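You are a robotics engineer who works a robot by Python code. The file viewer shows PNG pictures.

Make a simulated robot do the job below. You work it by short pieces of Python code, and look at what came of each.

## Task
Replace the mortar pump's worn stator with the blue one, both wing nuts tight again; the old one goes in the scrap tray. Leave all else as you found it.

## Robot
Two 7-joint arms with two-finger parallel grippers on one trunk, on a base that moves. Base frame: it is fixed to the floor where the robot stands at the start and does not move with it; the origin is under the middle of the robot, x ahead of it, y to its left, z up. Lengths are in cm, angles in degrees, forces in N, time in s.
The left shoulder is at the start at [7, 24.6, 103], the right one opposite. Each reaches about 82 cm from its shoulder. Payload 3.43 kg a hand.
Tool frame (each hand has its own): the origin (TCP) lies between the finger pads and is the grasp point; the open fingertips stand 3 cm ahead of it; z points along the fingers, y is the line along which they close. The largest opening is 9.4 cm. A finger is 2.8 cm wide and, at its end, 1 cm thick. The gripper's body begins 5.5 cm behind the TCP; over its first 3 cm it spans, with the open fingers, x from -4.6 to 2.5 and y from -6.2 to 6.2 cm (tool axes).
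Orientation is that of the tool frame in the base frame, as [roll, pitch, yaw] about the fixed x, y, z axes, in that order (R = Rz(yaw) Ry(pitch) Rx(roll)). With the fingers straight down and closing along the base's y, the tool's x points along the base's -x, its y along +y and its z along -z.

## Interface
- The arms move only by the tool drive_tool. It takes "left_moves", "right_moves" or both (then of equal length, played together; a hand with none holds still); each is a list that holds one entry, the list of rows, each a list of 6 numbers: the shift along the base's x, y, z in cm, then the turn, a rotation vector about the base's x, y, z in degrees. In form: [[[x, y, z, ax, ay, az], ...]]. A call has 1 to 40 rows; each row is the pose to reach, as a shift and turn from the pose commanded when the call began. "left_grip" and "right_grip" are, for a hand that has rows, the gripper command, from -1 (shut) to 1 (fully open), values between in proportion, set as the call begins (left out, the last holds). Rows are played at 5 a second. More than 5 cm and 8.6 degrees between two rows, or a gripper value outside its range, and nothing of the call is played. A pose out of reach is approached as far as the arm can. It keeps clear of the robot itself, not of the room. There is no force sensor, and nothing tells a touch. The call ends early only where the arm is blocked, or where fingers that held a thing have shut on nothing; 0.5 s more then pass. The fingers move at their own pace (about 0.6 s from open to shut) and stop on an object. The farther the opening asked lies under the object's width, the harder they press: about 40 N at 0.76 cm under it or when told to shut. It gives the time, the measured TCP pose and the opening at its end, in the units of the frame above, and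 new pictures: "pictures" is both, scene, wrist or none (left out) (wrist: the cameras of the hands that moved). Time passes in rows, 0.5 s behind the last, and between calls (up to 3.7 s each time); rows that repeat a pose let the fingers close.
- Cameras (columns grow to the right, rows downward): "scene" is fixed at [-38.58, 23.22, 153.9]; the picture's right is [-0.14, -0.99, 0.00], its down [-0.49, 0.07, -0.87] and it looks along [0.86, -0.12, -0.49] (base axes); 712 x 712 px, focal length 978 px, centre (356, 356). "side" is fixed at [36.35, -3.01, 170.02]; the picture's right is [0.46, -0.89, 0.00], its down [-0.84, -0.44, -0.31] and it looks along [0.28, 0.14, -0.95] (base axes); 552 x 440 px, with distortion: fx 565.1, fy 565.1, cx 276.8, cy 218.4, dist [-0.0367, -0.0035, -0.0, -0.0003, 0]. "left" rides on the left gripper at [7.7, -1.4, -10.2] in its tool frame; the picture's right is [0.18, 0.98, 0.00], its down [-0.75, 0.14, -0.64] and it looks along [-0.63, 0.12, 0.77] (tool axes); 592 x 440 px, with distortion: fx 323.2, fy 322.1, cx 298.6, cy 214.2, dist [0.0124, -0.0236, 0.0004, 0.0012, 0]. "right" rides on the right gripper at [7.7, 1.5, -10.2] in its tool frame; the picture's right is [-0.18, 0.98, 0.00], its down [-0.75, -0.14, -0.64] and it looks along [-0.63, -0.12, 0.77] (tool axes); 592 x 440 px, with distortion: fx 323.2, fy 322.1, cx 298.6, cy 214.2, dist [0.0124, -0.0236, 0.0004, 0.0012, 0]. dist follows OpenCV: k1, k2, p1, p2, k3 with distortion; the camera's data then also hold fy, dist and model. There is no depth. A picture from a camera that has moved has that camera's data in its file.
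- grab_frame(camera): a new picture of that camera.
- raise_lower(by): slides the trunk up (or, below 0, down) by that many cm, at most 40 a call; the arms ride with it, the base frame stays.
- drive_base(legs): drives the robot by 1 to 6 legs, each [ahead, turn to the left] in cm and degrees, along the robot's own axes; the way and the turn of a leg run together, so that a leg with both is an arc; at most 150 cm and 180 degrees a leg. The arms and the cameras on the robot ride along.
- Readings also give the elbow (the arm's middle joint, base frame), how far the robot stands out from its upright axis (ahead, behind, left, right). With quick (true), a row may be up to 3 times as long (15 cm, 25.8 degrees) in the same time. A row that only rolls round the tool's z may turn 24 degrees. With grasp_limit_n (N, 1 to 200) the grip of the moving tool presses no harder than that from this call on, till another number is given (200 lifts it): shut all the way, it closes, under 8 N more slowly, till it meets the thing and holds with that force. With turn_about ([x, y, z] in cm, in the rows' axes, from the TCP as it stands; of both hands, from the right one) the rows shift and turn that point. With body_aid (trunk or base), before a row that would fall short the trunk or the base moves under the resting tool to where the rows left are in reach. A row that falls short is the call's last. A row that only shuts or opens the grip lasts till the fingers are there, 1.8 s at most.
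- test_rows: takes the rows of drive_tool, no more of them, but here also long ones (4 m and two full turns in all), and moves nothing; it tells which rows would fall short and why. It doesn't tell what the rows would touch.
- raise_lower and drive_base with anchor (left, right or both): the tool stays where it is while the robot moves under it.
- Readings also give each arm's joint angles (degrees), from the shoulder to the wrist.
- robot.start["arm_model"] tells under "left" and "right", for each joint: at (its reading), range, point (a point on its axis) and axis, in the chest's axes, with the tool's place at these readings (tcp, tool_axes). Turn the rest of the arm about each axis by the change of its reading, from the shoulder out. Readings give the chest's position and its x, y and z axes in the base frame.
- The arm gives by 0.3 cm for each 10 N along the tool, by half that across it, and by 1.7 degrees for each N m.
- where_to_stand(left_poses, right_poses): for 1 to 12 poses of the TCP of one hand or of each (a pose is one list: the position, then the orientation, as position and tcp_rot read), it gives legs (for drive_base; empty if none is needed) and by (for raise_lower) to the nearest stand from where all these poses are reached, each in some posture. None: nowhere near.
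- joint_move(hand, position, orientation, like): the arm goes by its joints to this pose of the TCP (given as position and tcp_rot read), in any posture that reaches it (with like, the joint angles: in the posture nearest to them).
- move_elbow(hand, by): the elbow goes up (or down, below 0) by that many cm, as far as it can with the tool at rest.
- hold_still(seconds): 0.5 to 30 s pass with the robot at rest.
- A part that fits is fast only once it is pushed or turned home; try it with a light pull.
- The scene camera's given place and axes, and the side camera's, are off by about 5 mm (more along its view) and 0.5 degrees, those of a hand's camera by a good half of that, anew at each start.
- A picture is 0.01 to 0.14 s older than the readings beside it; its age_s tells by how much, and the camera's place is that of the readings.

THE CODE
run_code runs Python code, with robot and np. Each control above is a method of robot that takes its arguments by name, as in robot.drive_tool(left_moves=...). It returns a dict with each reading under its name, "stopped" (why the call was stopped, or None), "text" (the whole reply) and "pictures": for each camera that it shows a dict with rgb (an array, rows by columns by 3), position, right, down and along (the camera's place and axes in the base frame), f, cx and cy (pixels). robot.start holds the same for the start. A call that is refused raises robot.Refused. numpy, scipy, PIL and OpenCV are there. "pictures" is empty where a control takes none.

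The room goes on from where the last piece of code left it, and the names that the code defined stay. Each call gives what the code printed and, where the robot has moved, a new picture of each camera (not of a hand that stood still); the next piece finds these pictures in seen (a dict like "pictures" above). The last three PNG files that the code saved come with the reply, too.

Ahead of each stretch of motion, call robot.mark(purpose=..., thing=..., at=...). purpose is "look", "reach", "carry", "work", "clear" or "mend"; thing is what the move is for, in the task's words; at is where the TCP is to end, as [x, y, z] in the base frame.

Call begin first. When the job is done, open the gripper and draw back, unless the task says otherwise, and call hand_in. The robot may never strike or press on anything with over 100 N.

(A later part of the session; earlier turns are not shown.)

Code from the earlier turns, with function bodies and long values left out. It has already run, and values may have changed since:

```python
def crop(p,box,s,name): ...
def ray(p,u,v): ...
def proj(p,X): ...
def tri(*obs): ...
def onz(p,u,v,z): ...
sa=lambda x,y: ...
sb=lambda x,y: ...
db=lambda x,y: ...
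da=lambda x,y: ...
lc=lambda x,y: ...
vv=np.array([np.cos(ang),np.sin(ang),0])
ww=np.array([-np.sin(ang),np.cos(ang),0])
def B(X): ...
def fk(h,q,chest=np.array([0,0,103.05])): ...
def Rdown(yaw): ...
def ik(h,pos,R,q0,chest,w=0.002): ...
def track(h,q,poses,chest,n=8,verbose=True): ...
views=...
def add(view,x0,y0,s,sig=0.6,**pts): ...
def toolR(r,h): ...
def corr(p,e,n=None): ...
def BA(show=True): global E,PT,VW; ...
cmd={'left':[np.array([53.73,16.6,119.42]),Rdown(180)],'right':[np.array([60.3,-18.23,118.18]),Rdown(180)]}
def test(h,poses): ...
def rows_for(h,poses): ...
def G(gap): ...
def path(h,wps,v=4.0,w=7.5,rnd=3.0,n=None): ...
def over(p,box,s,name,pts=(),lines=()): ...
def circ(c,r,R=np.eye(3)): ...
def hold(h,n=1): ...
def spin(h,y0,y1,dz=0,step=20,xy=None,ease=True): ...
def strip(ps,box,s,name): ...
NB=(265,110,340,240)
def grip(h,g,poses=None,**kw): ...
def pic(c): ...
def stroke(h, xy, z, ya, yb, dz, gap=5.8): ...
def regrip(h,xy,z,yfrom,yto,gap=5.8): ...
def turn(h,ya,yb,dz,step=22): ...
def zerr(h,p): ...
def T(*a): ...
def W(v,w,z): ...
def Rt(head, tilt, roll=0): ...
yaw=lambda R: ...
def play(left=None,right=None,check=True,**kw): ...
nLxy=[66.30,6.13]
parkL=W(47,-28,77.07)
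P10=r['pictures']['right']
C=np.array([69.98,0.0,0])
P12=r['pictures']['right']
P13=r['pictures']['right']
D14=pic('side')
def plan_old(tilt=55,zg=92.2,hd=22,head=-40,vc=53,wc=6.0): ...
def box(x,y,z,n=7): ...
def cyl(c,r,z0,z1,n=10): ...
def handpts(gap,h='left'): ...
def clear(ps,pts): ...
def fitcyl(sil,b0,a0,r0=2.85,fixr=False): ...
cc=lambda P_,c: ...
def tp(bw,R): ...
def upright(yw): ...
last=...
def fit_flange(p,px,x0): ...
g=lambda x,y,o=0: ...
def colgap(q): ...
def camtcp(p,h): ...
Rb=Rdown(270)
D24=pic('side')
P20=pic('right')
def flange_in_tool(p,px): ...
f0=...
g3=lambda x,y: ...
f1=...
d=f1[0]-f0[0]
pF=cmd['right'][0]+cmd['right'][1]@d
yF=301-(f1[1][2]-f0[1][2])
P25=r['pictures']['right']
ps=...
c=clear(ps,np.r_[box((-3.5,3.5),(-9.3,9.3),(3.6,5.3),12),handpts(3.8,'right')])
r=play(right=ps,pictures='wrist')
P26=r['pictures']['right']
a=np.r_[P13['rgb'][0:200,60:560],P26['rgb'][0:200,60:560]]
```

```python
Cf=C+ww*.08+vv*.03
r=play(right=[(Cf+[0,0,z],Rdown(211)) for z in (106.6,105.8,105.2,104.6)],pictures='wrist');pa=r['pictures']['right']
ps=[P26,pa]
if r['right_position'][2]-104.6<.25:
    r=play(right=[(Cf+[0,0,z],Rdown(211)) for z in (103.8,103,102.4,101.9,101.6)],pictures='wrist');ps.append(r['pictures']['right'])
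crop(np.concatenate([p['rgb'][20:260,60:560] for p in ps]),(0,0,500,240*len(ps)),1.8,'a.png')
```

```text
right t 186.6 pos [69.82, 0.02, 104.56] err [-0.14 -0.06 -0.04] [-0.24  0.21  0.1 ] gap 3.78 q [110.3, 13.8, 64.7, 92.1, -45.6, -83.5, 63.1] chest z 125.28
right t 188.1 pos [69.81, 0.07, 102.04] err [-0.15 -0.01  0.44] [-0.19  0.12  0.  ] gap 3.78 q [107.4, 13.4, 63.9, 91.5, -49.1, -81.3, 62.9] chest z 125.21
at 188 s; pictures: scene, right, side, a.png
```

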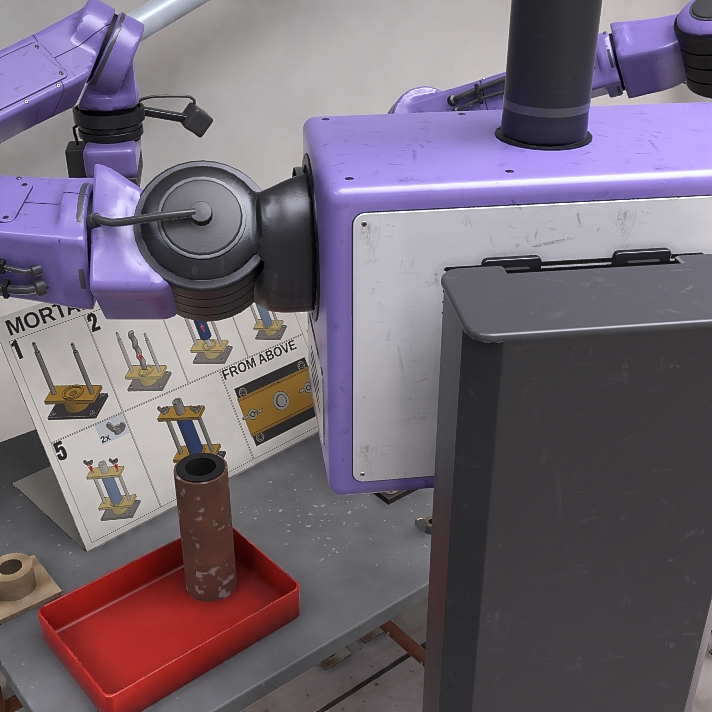

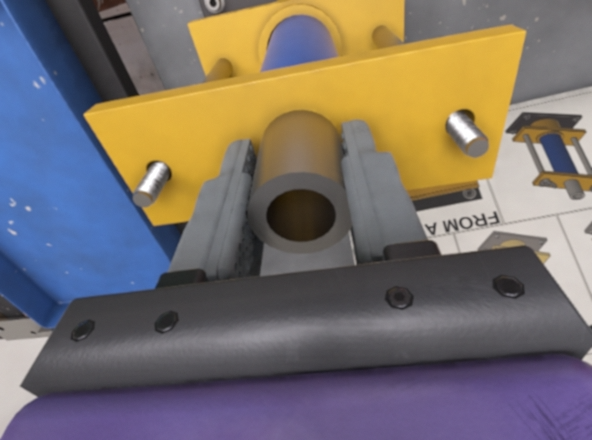

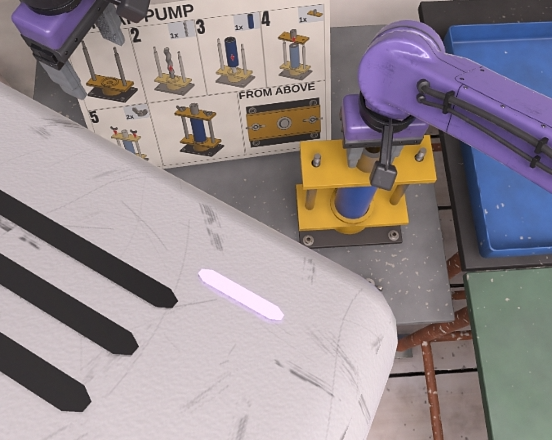

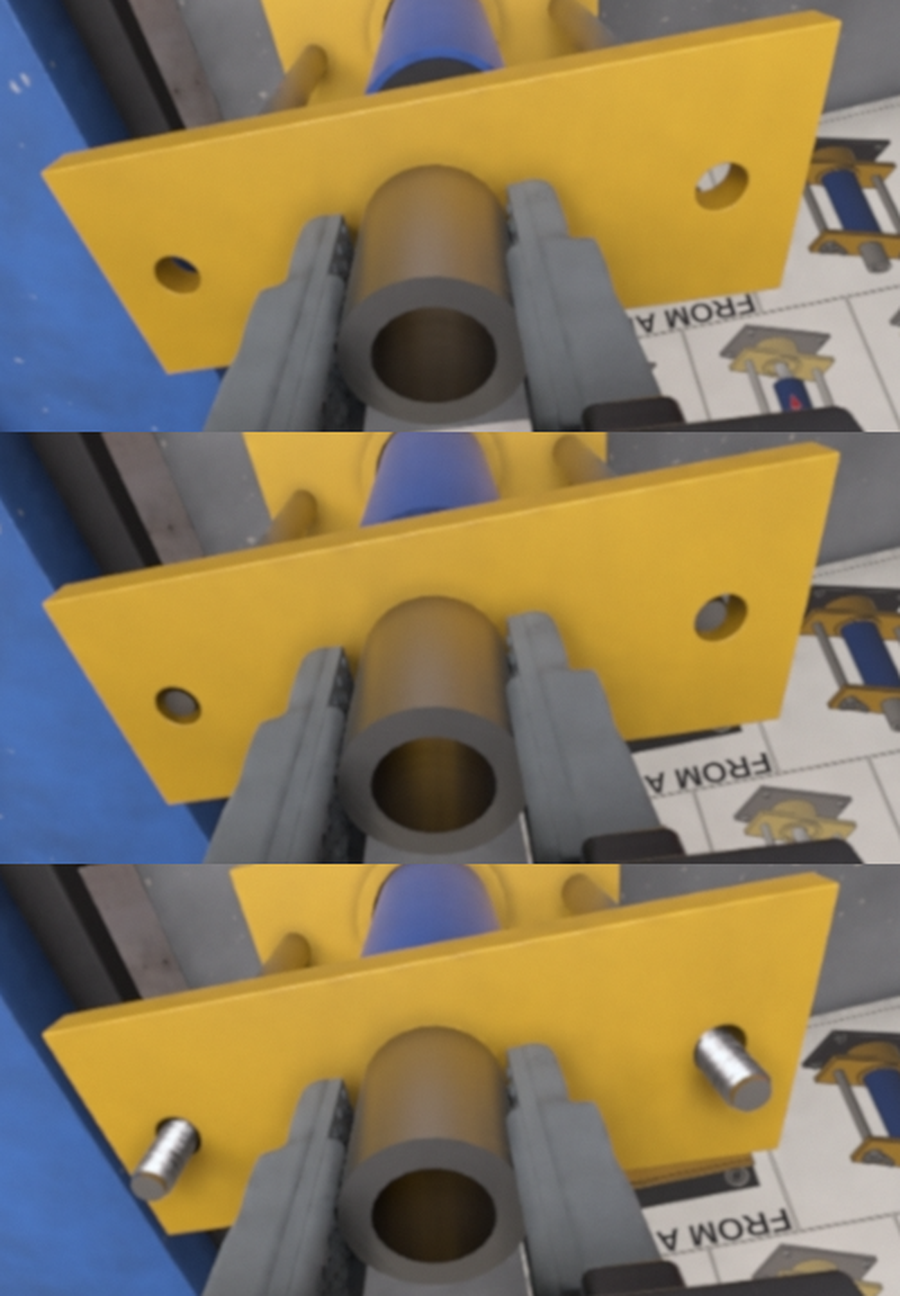

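```python
robot.mark(purpose='clear',thing='top flange of the mortar pump',at=[70,0,109])
r=grip('right',G(5.8),poses=[(Cf+[0,0,102],Rdown(211))]*2)
robot.mark(purpose='reach',thing='left wing nut',at=parkL.round(1).tolist())
ps=path('right',[(Cf+[0,0,109.5],Rdown(211)),(W(47,-30,107),Rdown(240)),(W(47,-28,82),Rdown(290)),(parkL,Rdown(290))],w=8.2,rnd=2.5)
r=play(right=ps,pictures='wrist');pa=r['pictures']['right']
strip([P10,pa],NB,7,'a.png')
test('right',[(W(47,-28,106),Rdown(370)),([*nLxy,106],Rdown(440)),([*nLxy,102],Rdown(470))]+[([*nLxy,102],Rdown(y)) for y in (380,290,200,130,120,110,100,90)]);
```

```text
right t 189.5 pos [69.8, -0.01, 101.88] err [-0.16 -0.09 -0.12] [-0.19  0.12  0.  ] gap 5.78 q [107.3, 13.2, 63.6, 91.4, -49.1, -80.9, 62.7] chest z 125.18
right t 193.1 pos [54.52, 0.04, 77.05] err [-0.19  0.02 -0.02] [-0.03  0.09  0.1 ] gap 5.78 q [74.1, 9.8, 54.7, 96.9, -96.1, -65.9, 7.3] chest z 125.28
every row is in reach
at 193 s; pictures: scene, right, side, a.png
```

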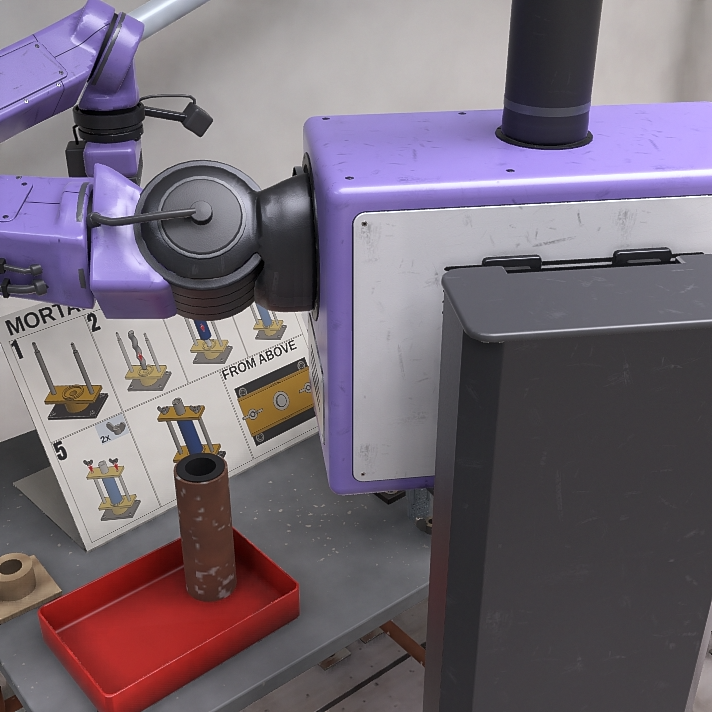

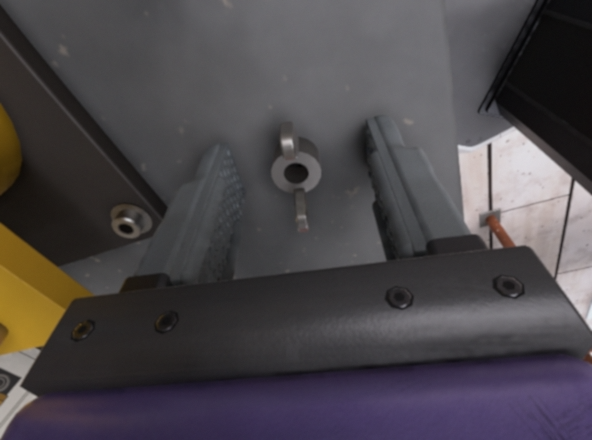

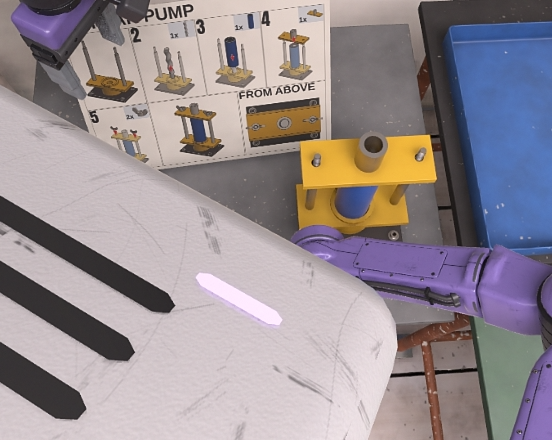

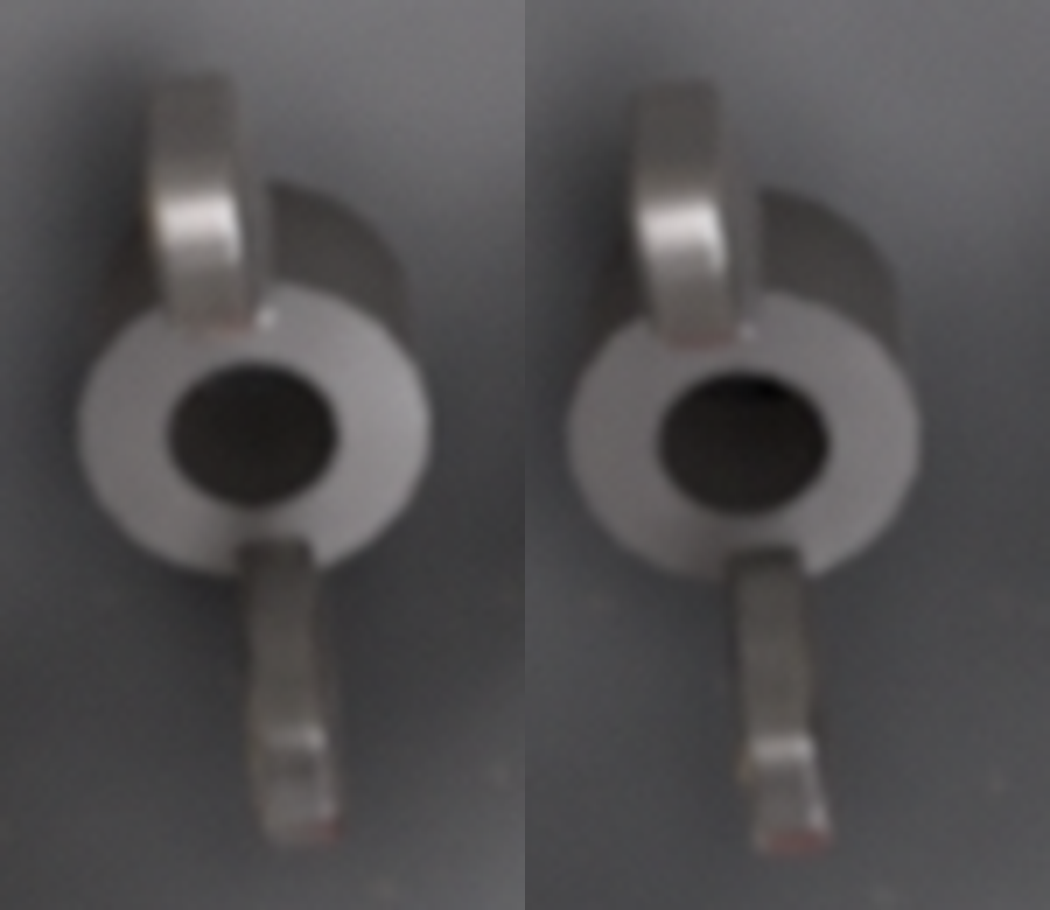

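```python
cmd['right'][0]=cmd['right'][0]+[-.17,-.03,-.03]
r=grip('right',-1,poses=[(parkL,Rdown(290))]*2,pictures='wrist');pa=r['pictures']['right'];assert 1.7<r['right_finger_gap']<2.3
robot.mark(purpose='carry',thing='left wing nut',at=[66.3,6.1,102])
ps=path('right',[(parkL+[0,0,4],Rdown(290)),(W(46.5,-28,95),Rdown(335)),(W(47,-28,107),Rdown(385)),([*nLxy,108],Rdown(460)),([*nLxy,106.8],Rdown(460))],w=8.3,rnd=2)
c=clear(ps,handpts(2,'right'));print(len(ps),c[:,0].min());assert c[:,0].min()>2
r=play(right=ps,pictures='wrist');P27=r['pictures']['right'];print(camtcp(P27,'right')[0])
NB2=(265,80,340,210)
strip([pa,P27],NB2,8,'a.png')
crop(pic('side'),(280,110,360,190),12,'b.png')
```

```text
right t 193.8 pos [54.76, 0.07, 77.08] err [0.05 0.05 0.01] [-0.07  0.19  0.1 ] gap 1.99 q [74.2, 9.8, 54.7, 96.6, -95.9, -65.8, 6.9] chest z 125.28
23 3.9
right t 199.0 pos [66.43, 6.19, 106.65] err [ 0.13  0.06 -0.15] [-0.06 -0.21 -0.1 ] gap 1.99 q [86.2, 9.2, 94.7, 90.2, -55.6, -115.5, -161.0] chest z 125.25
[ 66.45077006   6.25486821 106.71521846]
at 199 s; pictures: scene, right, side, a.png, b.png
```

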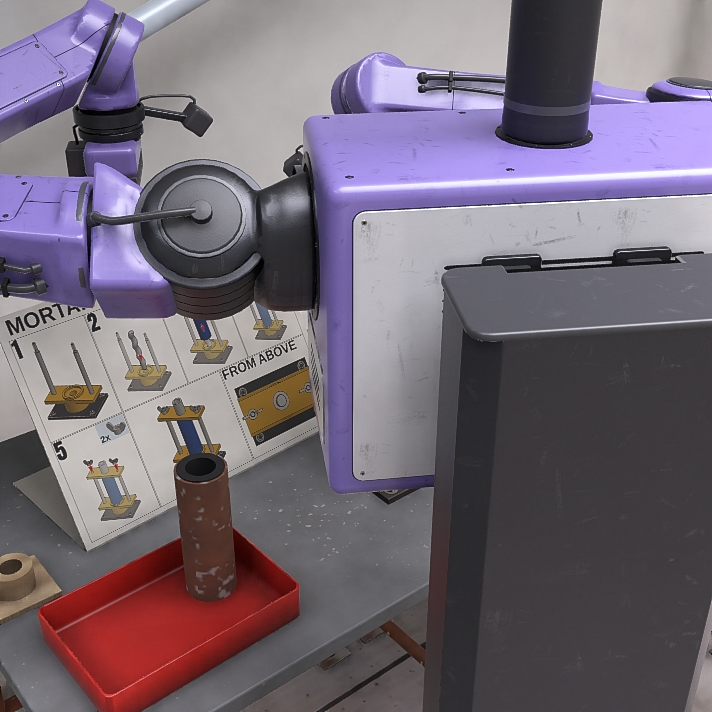

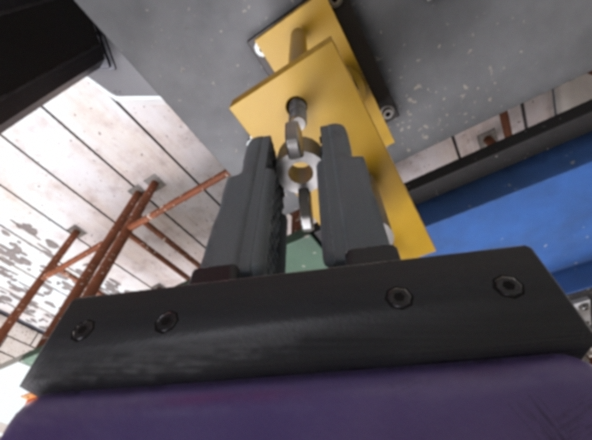

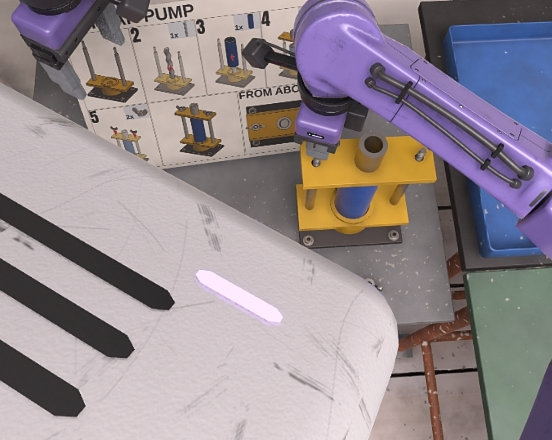

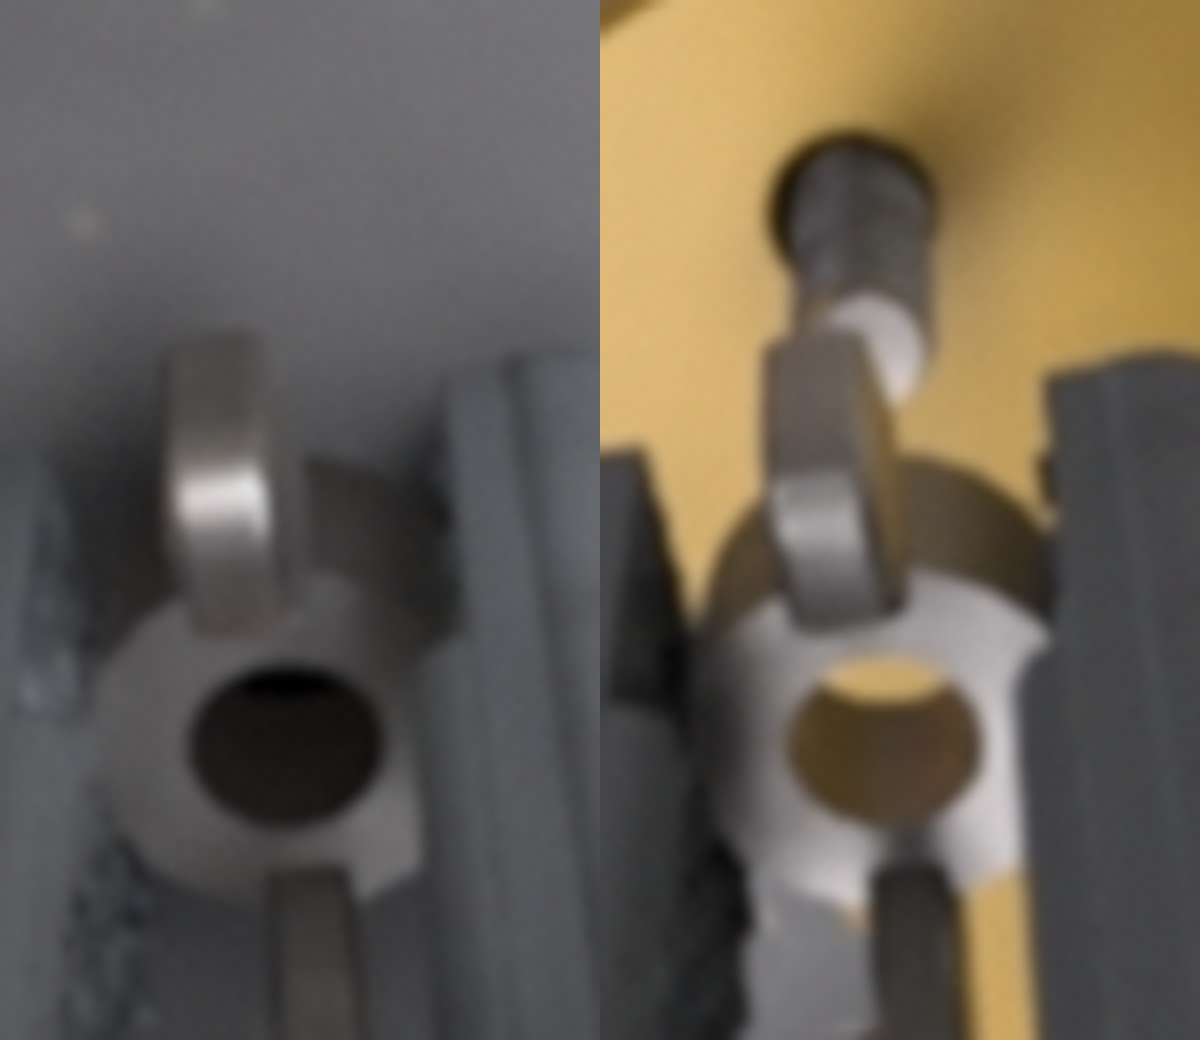

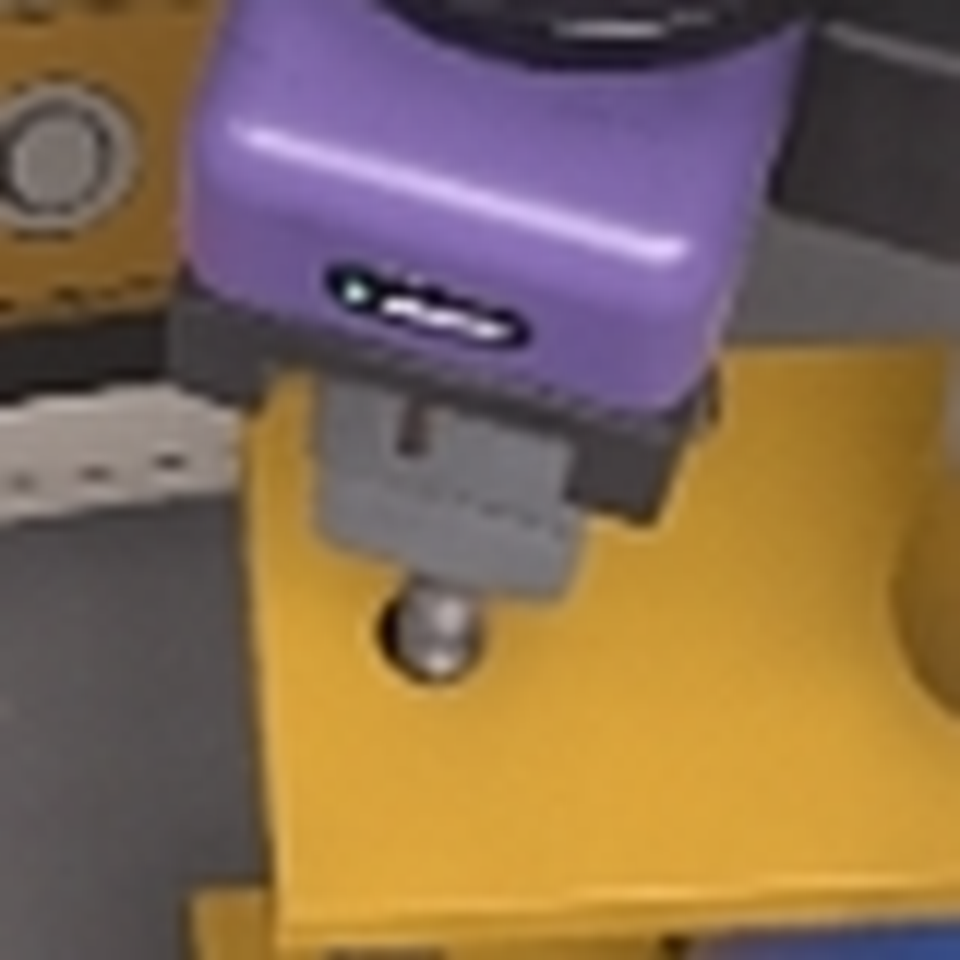

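```python
def nut_off(p,hole,rod,ztcp):
    tc,Rc=camtcp(p,'right');pc=corr(p,E['right'])
    def P_(uv,z):
        o,d=ray(pc,*uv);return o+d*(z-o[2])/d[2]
    H=P_(hole,tc[2]-1.97);Rd=P_(rod,tc[2]-(ztcp-100.22))
    print('hole in tool',((H-tc)@Rc).round(3),'rod in tool',((Rd-tc)@Rc).round(3));return (Rd-H)[:2]
g8=lambda x,y:(265+(x-600)/8,80+y/8)
o_=nut_off(P27,g8(885,741),g8(865,354),106.7);print(o_)
# check of the method on the earlier approach to this nut (hand at 66.30, 6.25; the nut then proved to be at 66.30, 6.13)
print(nut_off(views['R9'][1],(300.9,172),(190+662/6,856/6),104.95))
```

```text
hole in tool [-0.186 -0.083  1.97 ] rod in tool [-0.025 -0.182  6.479]
[-0.10493241  0.13229709]
hole in tool [-0.157 -0.065  1.97 ] rod in tool [-0.211 -0.097  4.73 ]
[-0.00940612 -0.07119308]
at 199 s; pictures: none, as the robot has not moved
```

```python
rr_=robot.grab_frame(camera='right');P28=rr_['pictures']['right'];print(P27['age_s'],P28['age_s'],camtcp(P28,'right')[0],rr_['text'])
strip([P27,P28],NB2,8,'a.png')
over(corr(P28,E['right']),(200,0,440,160),5.5,'b.png',pts=[PT[n] for n in ('rodL','tfNL','tfFL','lfNL','lfFL','boltNL','boltFL','lfFR','bNL')])
```

```text
0.047 0.047 [ 66.45077006   6.25486821 106.71521846] taken
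at 199 s; pictures: a.png, b.png
```

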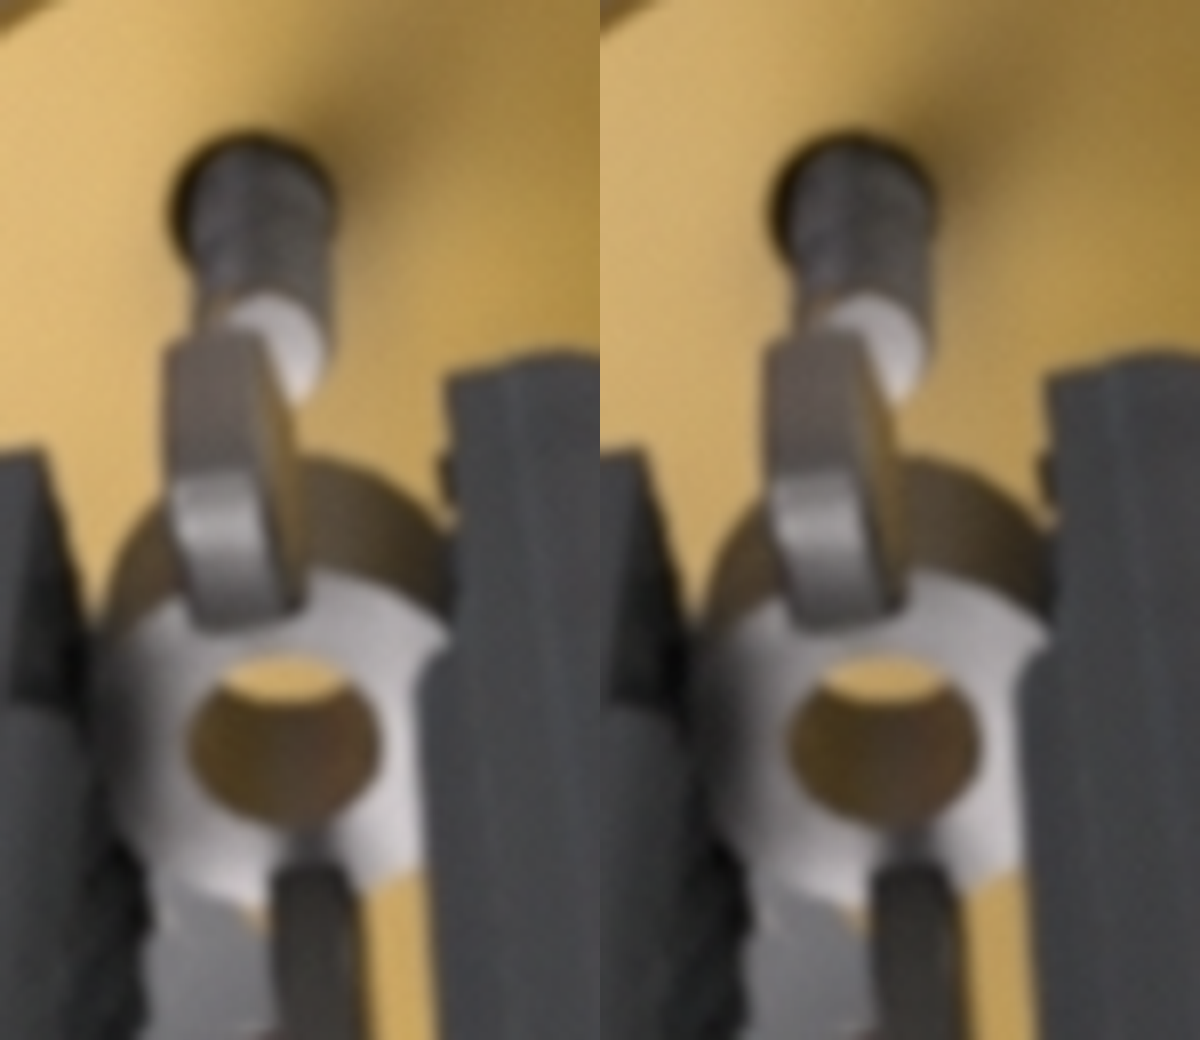

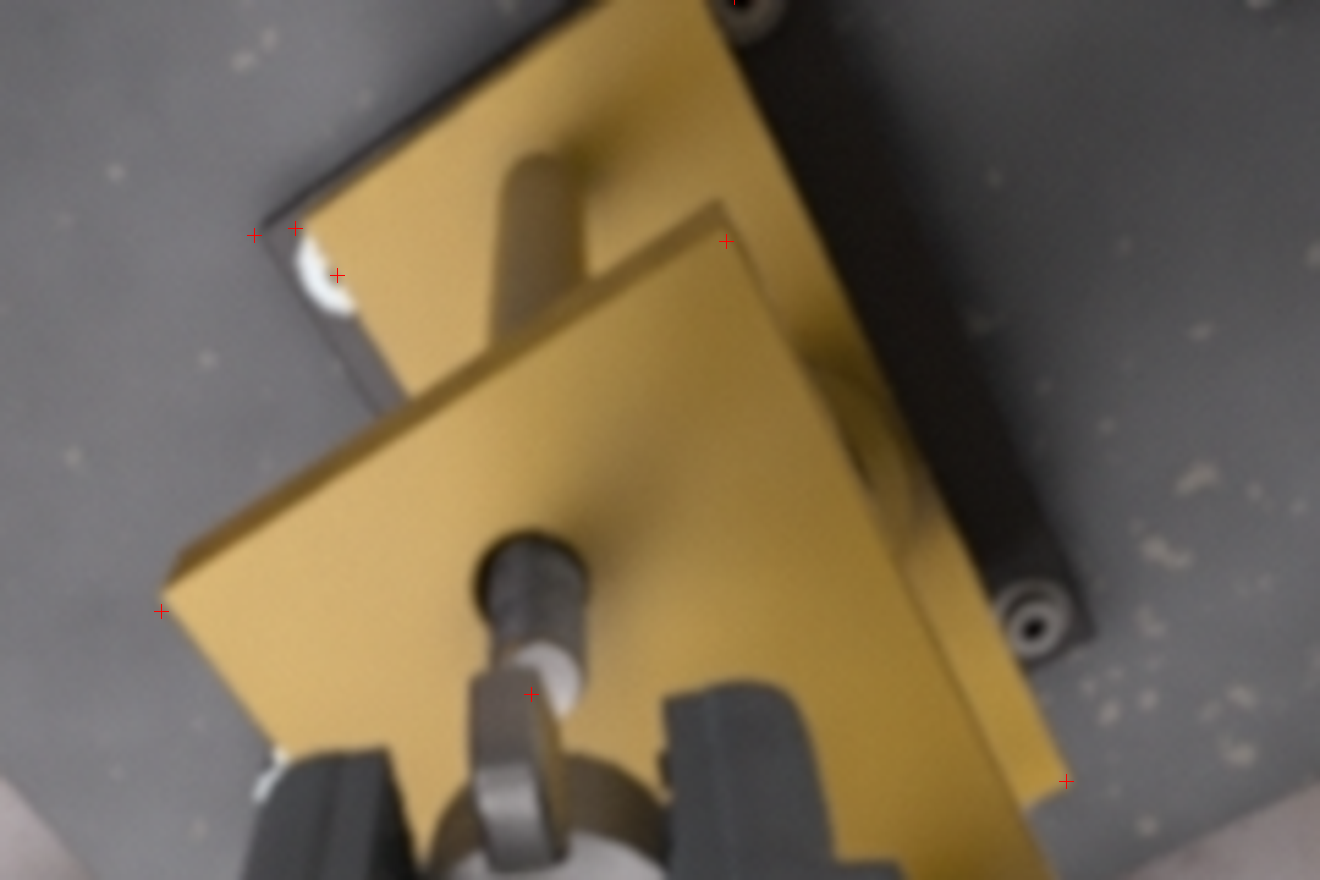

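```python
xyL=np.array(nLxy)+[-.10,.06]
r=play(right=[(np.array([*xyL,z]),Rdown(460)) for z in (105.5,104.4,103.8,103.4,103.1)],pictures='wrist');ps=[r['pictures']['right']];print(zerr('right',ps[-1]))
if zerr('right',ps[-1])<.2:
    r=play(right=[(np.array([*xyL,z]),Rdown(460)) for z in (102.5,102.1,101.75)],pictures='wrist');ps.append(r['pictures']['right']);print(zerr('right',ps[-1]))
strip(ps,NB,7,'a.png')
```

```text
right t 200.3 pos [66.31, 6.0, 103.11] err [ 0.11 -0.19  0.01] [ 0.03 -0.2  -0.1 ] gap 1.99 q [81.9, 9.2, 93.6, 90.2, -61.2, -112.9, -162.5] chest z 125.09
0.01
right t 201.2 pos [66.32, 6.1, 101.8] err [ 0.12 -0.09  0.05] [-0.08 -0.12 -0.1 ] gap 1.99 q [80.7, 9.2, 92.9, 89.8, -63.0, -111.5, -163.3] chest z 125.09
0.02
at 201 s; pictures: scene, right, side, a.png
```

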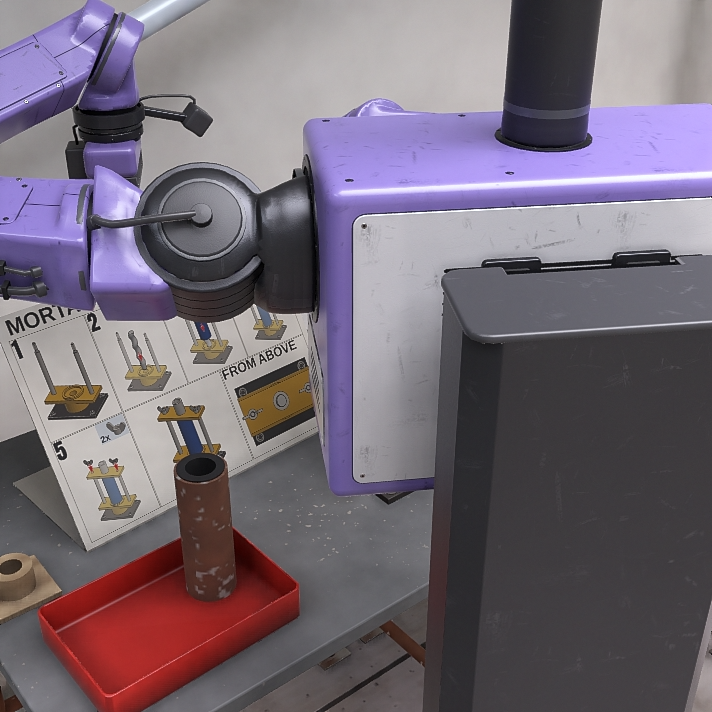

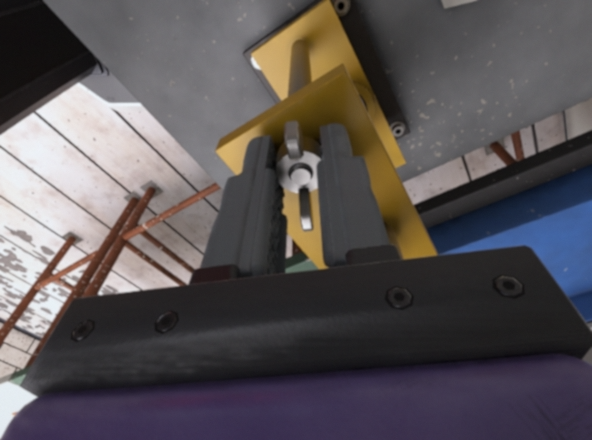

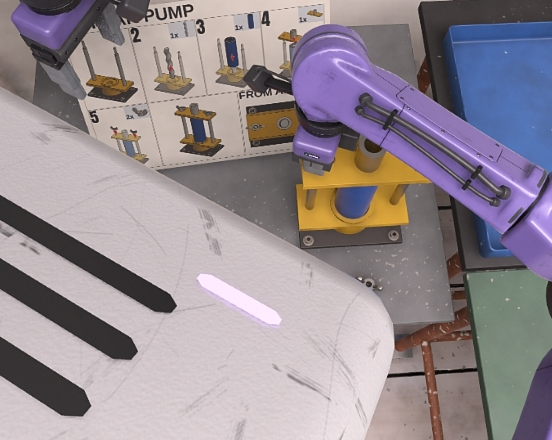

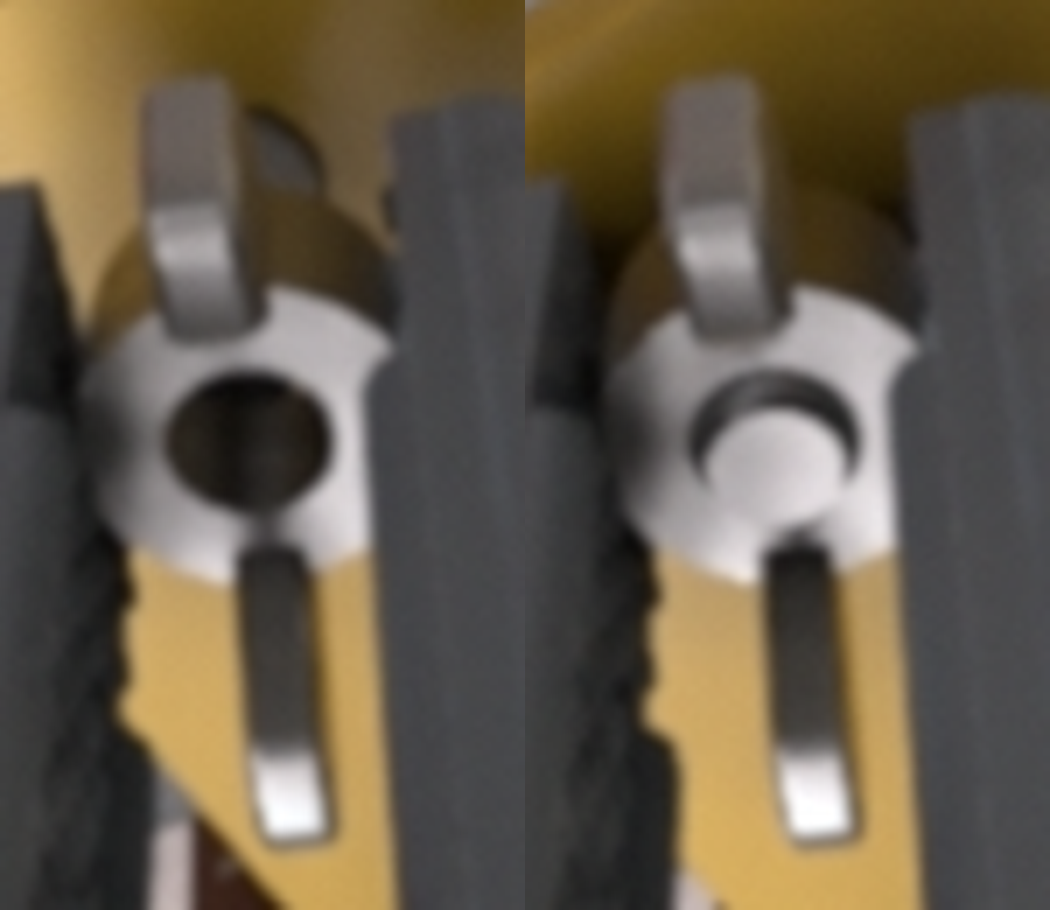

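```python
robot.mark(purpose='work',thing='left wing nut',at=[66.3,6.1,101.3])
xyL=np.array([66.25,6.15])
r=play(right=spin('right',460,100,dz=-.3,step=20,xy=xyL),pictures='wrist');ps=[ps[-1],r['pictures']['right']];print(zerr('right',ps[-1]))
strip(ps,NB,7,'a.png')
```

```text
right t 205.6 pos [66.34, 6.19, 101.67] err [0.09 0.04 0.22] [ 0.15 -0.28 -0.1 ] gap 1.99 q [131.8, -15.4, 39.2, 89.9, -13.3, -54.0, 151.7] chest z 125.18
0.23
at 206 s; pictures: scene, side, a.png
```

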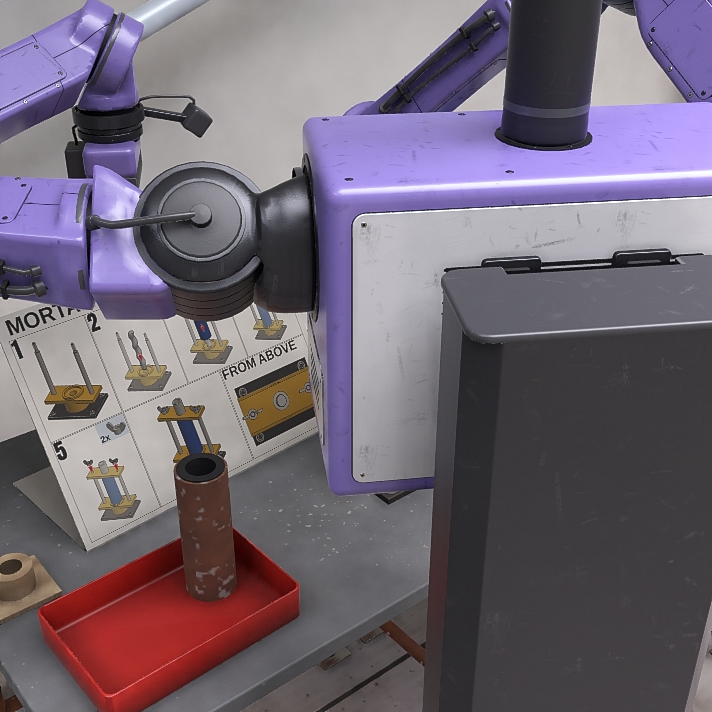

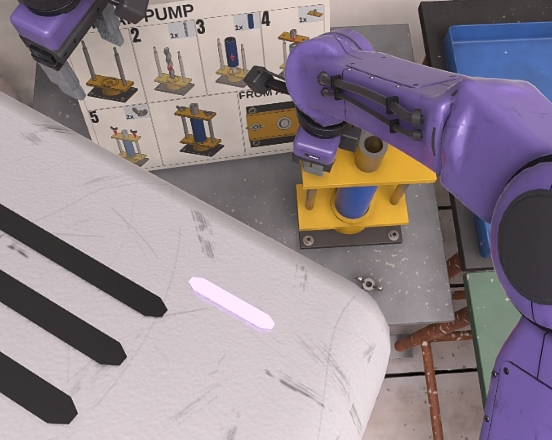

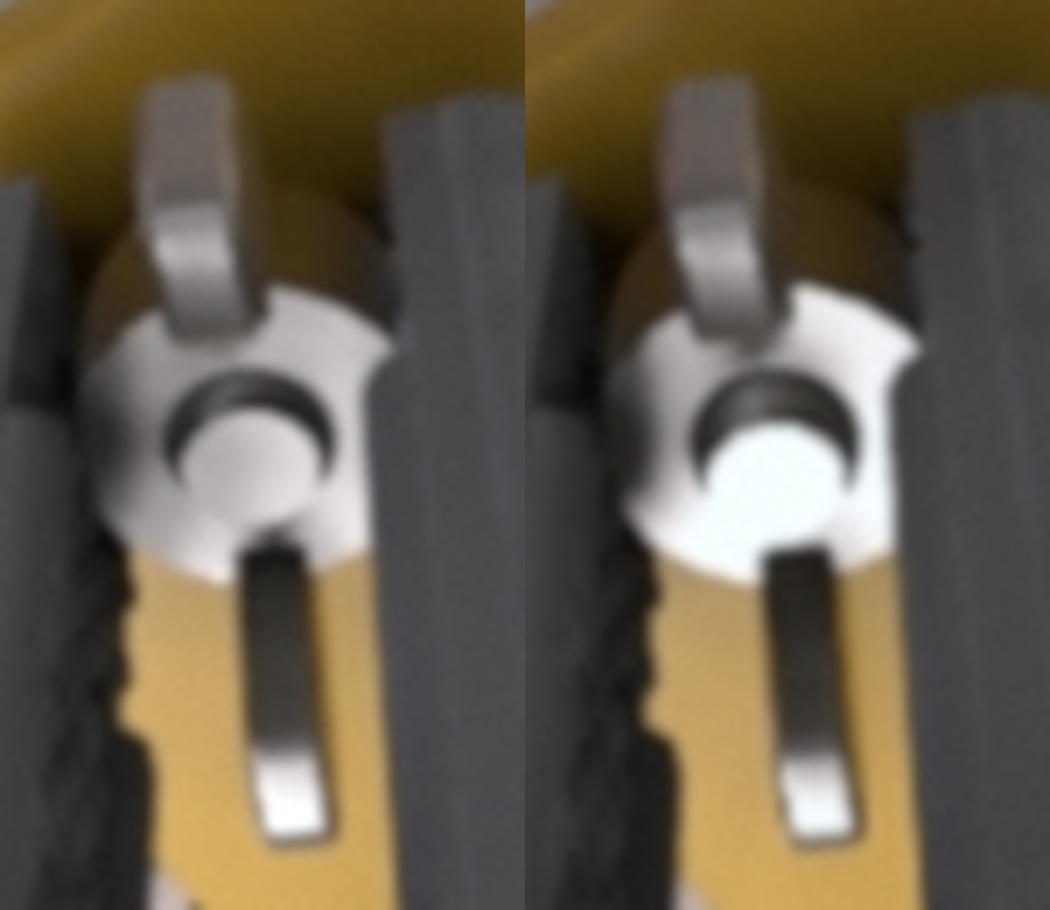

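```python
ps=[];z=101.66
for k in range(2):
    regrip('right',xyL,z,100,460);ps.append(turn('right',460,100,-.16));z-=.15;print(zerr('right',ps[-1]))
ps.append(regrip('right',xyL,z+.02,100,460));ps.append(turn('right',460,190,-.11))
strip(ps,NB,4.5,'a.png')
```

```text
right t 210.7 pos [66.31, 6.05, 101.54] err [ 0.06 -0.1  -0.12] [-0.2  -0.03  0.1 ] gap 5.77 q [79.3, 9.2, 93.6, 89.6, -64.0, -112.1, -163.6] chest z 125.25
right t 211.4 pos [66.27, 6.06, 101.53] err [ 0.02 -0.09 -0.13] [-0.12  0.08  0.2 ] gap 1.95 q [79.3, 9.1, 93.6, 89.5, -63.9, -112.1, -163.7] chest z 125.25
right t 215.7 pos [66.28, 5.95, 101.43] err [ 0.03 -0.2  -0.07] [-0.   0.   0.2] gap 1.95 q [130.9, -15.0, 39.6, 89.7, -14.5, -54.4, 152.2] chest z 125.06
-0.09
right t 220.3 pos [66.31, 5.91, 101.48] err [ 0.06 -0.24 -0.03] [-0.  0.  0.] gap 5.78 q [79.2, 9.3, 93.7, 89.7, -64.0, -112.1, -163.7] chest z 125.1
right t 220.8 pos [66.24, 5.95, 101.4] err [-0.01 -0.2  -0.11] [-0.02  0.1   0.2 ] gap 1.94 q [79.2, 9.3, 93.6, 89.7, -64.0, -112.0, -163.8] chest z 125.1
right t 225.5 pos [66.2, 6.12, 101.34] err [-0.05 -0.03 -0.01] [ 0.12 -0.08 -0.  ] gap 1.94 q [130.7, -14.8, 39.7, 89.8, -14.9, -54.2, 152.7] chest z 125.05
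-0.05
right t 230.5 pos [66.39, 6.03, 101.19] err [ 0.14 -0.12 -0.19] [-0.08 -0.12  0.  ] gap 5.8 q [79.0, 9.1, 93.6, 89.5, -64.4, -112.1, -163.5] chest z 125.08
right t 231.2 pos [66.33, 6.04, 101.17] err [ 0.08 -0.11 -0.21] [-0.1  -0.02  0.  ] gap 1.96 q [79.0, 9.1, 93.6, 89.5, -64.2, -112.1, -163.6] chest z 125.07
right t 234.6 pos [66.22, 6.32, 101.16] err [-0.03  0.17 -0.11] [-0.06 -0.21  0.4 ] gap 1.96 q [116.7, -2.1, 54.4, 89.7, -39.4, -67.9, 81.9] chest z 125.07
at 235 s; pictures: scene, right, side, a.png
```

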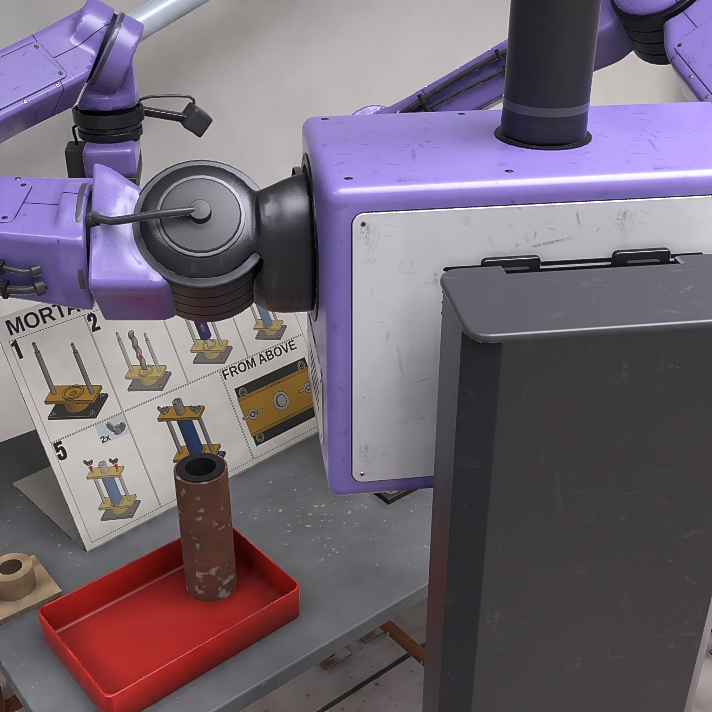

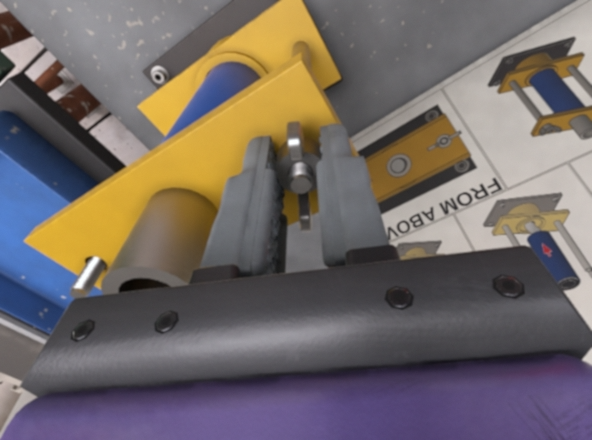

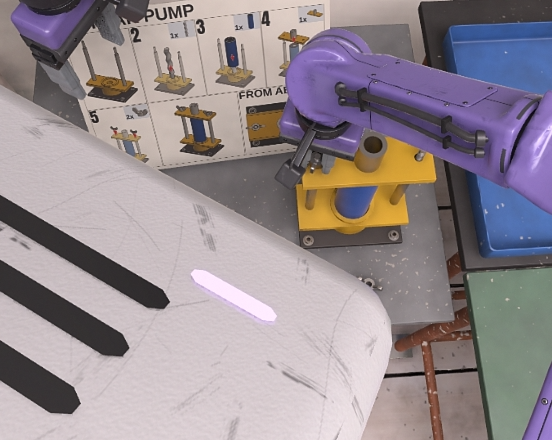

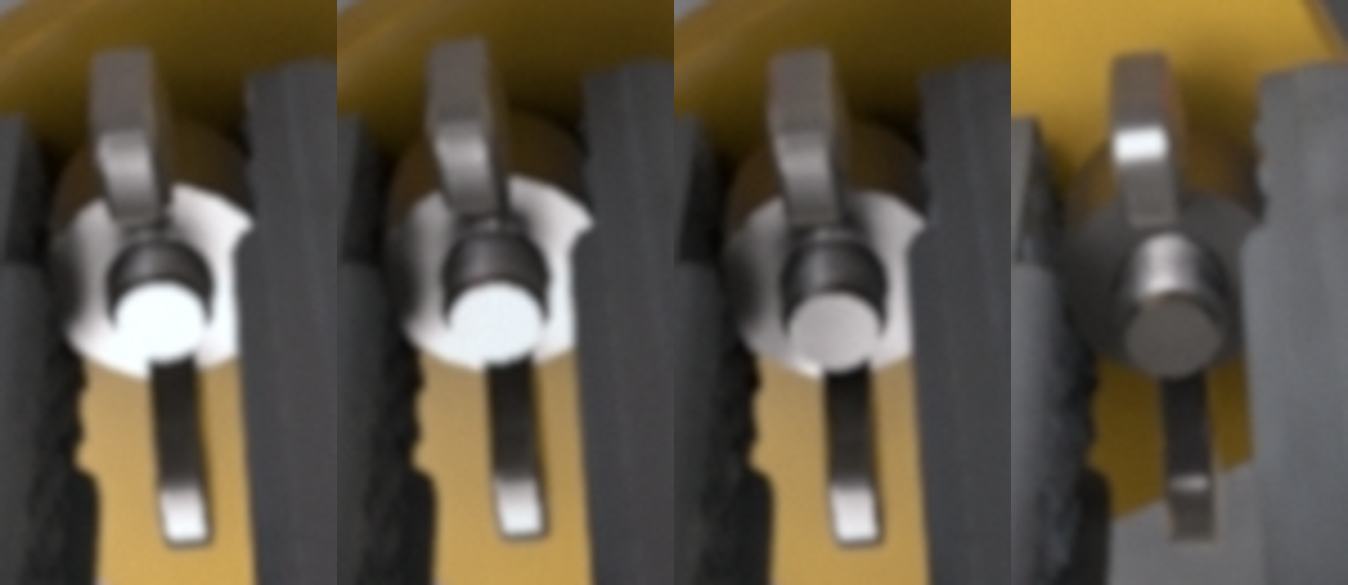

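```python
ps=[ps[-1],turn('right',190,145,-.01,step=12)];yl=145
if abs((last['right_tcp_rot'][2]-145+180)%360-180)<.8:
    ps.append(turn('right',145,105,-.01,step=10));yl=105
strip(ps,NB,6,'a.png')
```

```text
right t 236.2 pos [66.22, 6.28, 101.15] err [-0.03  0.13 -0.11] [-0.14 -0.02  0.3 ] gap 1.96 q [123.8, -8.1, 46.9, 89.4, -28.8, -60.7, 118.4] chest z 125.02
right t 237.7 pos [66.19, 6.27, 101.15] err [-0.06  0.12 -0.1 ] [-0.19 -0.05  0.5 ] gap 1.96 q [129.2, -13.7, 41.0, 89.5, -18.0, -55.4, 149.7] chest z 125.08
at 238 s; pictures: scene, right, side, a.png
```

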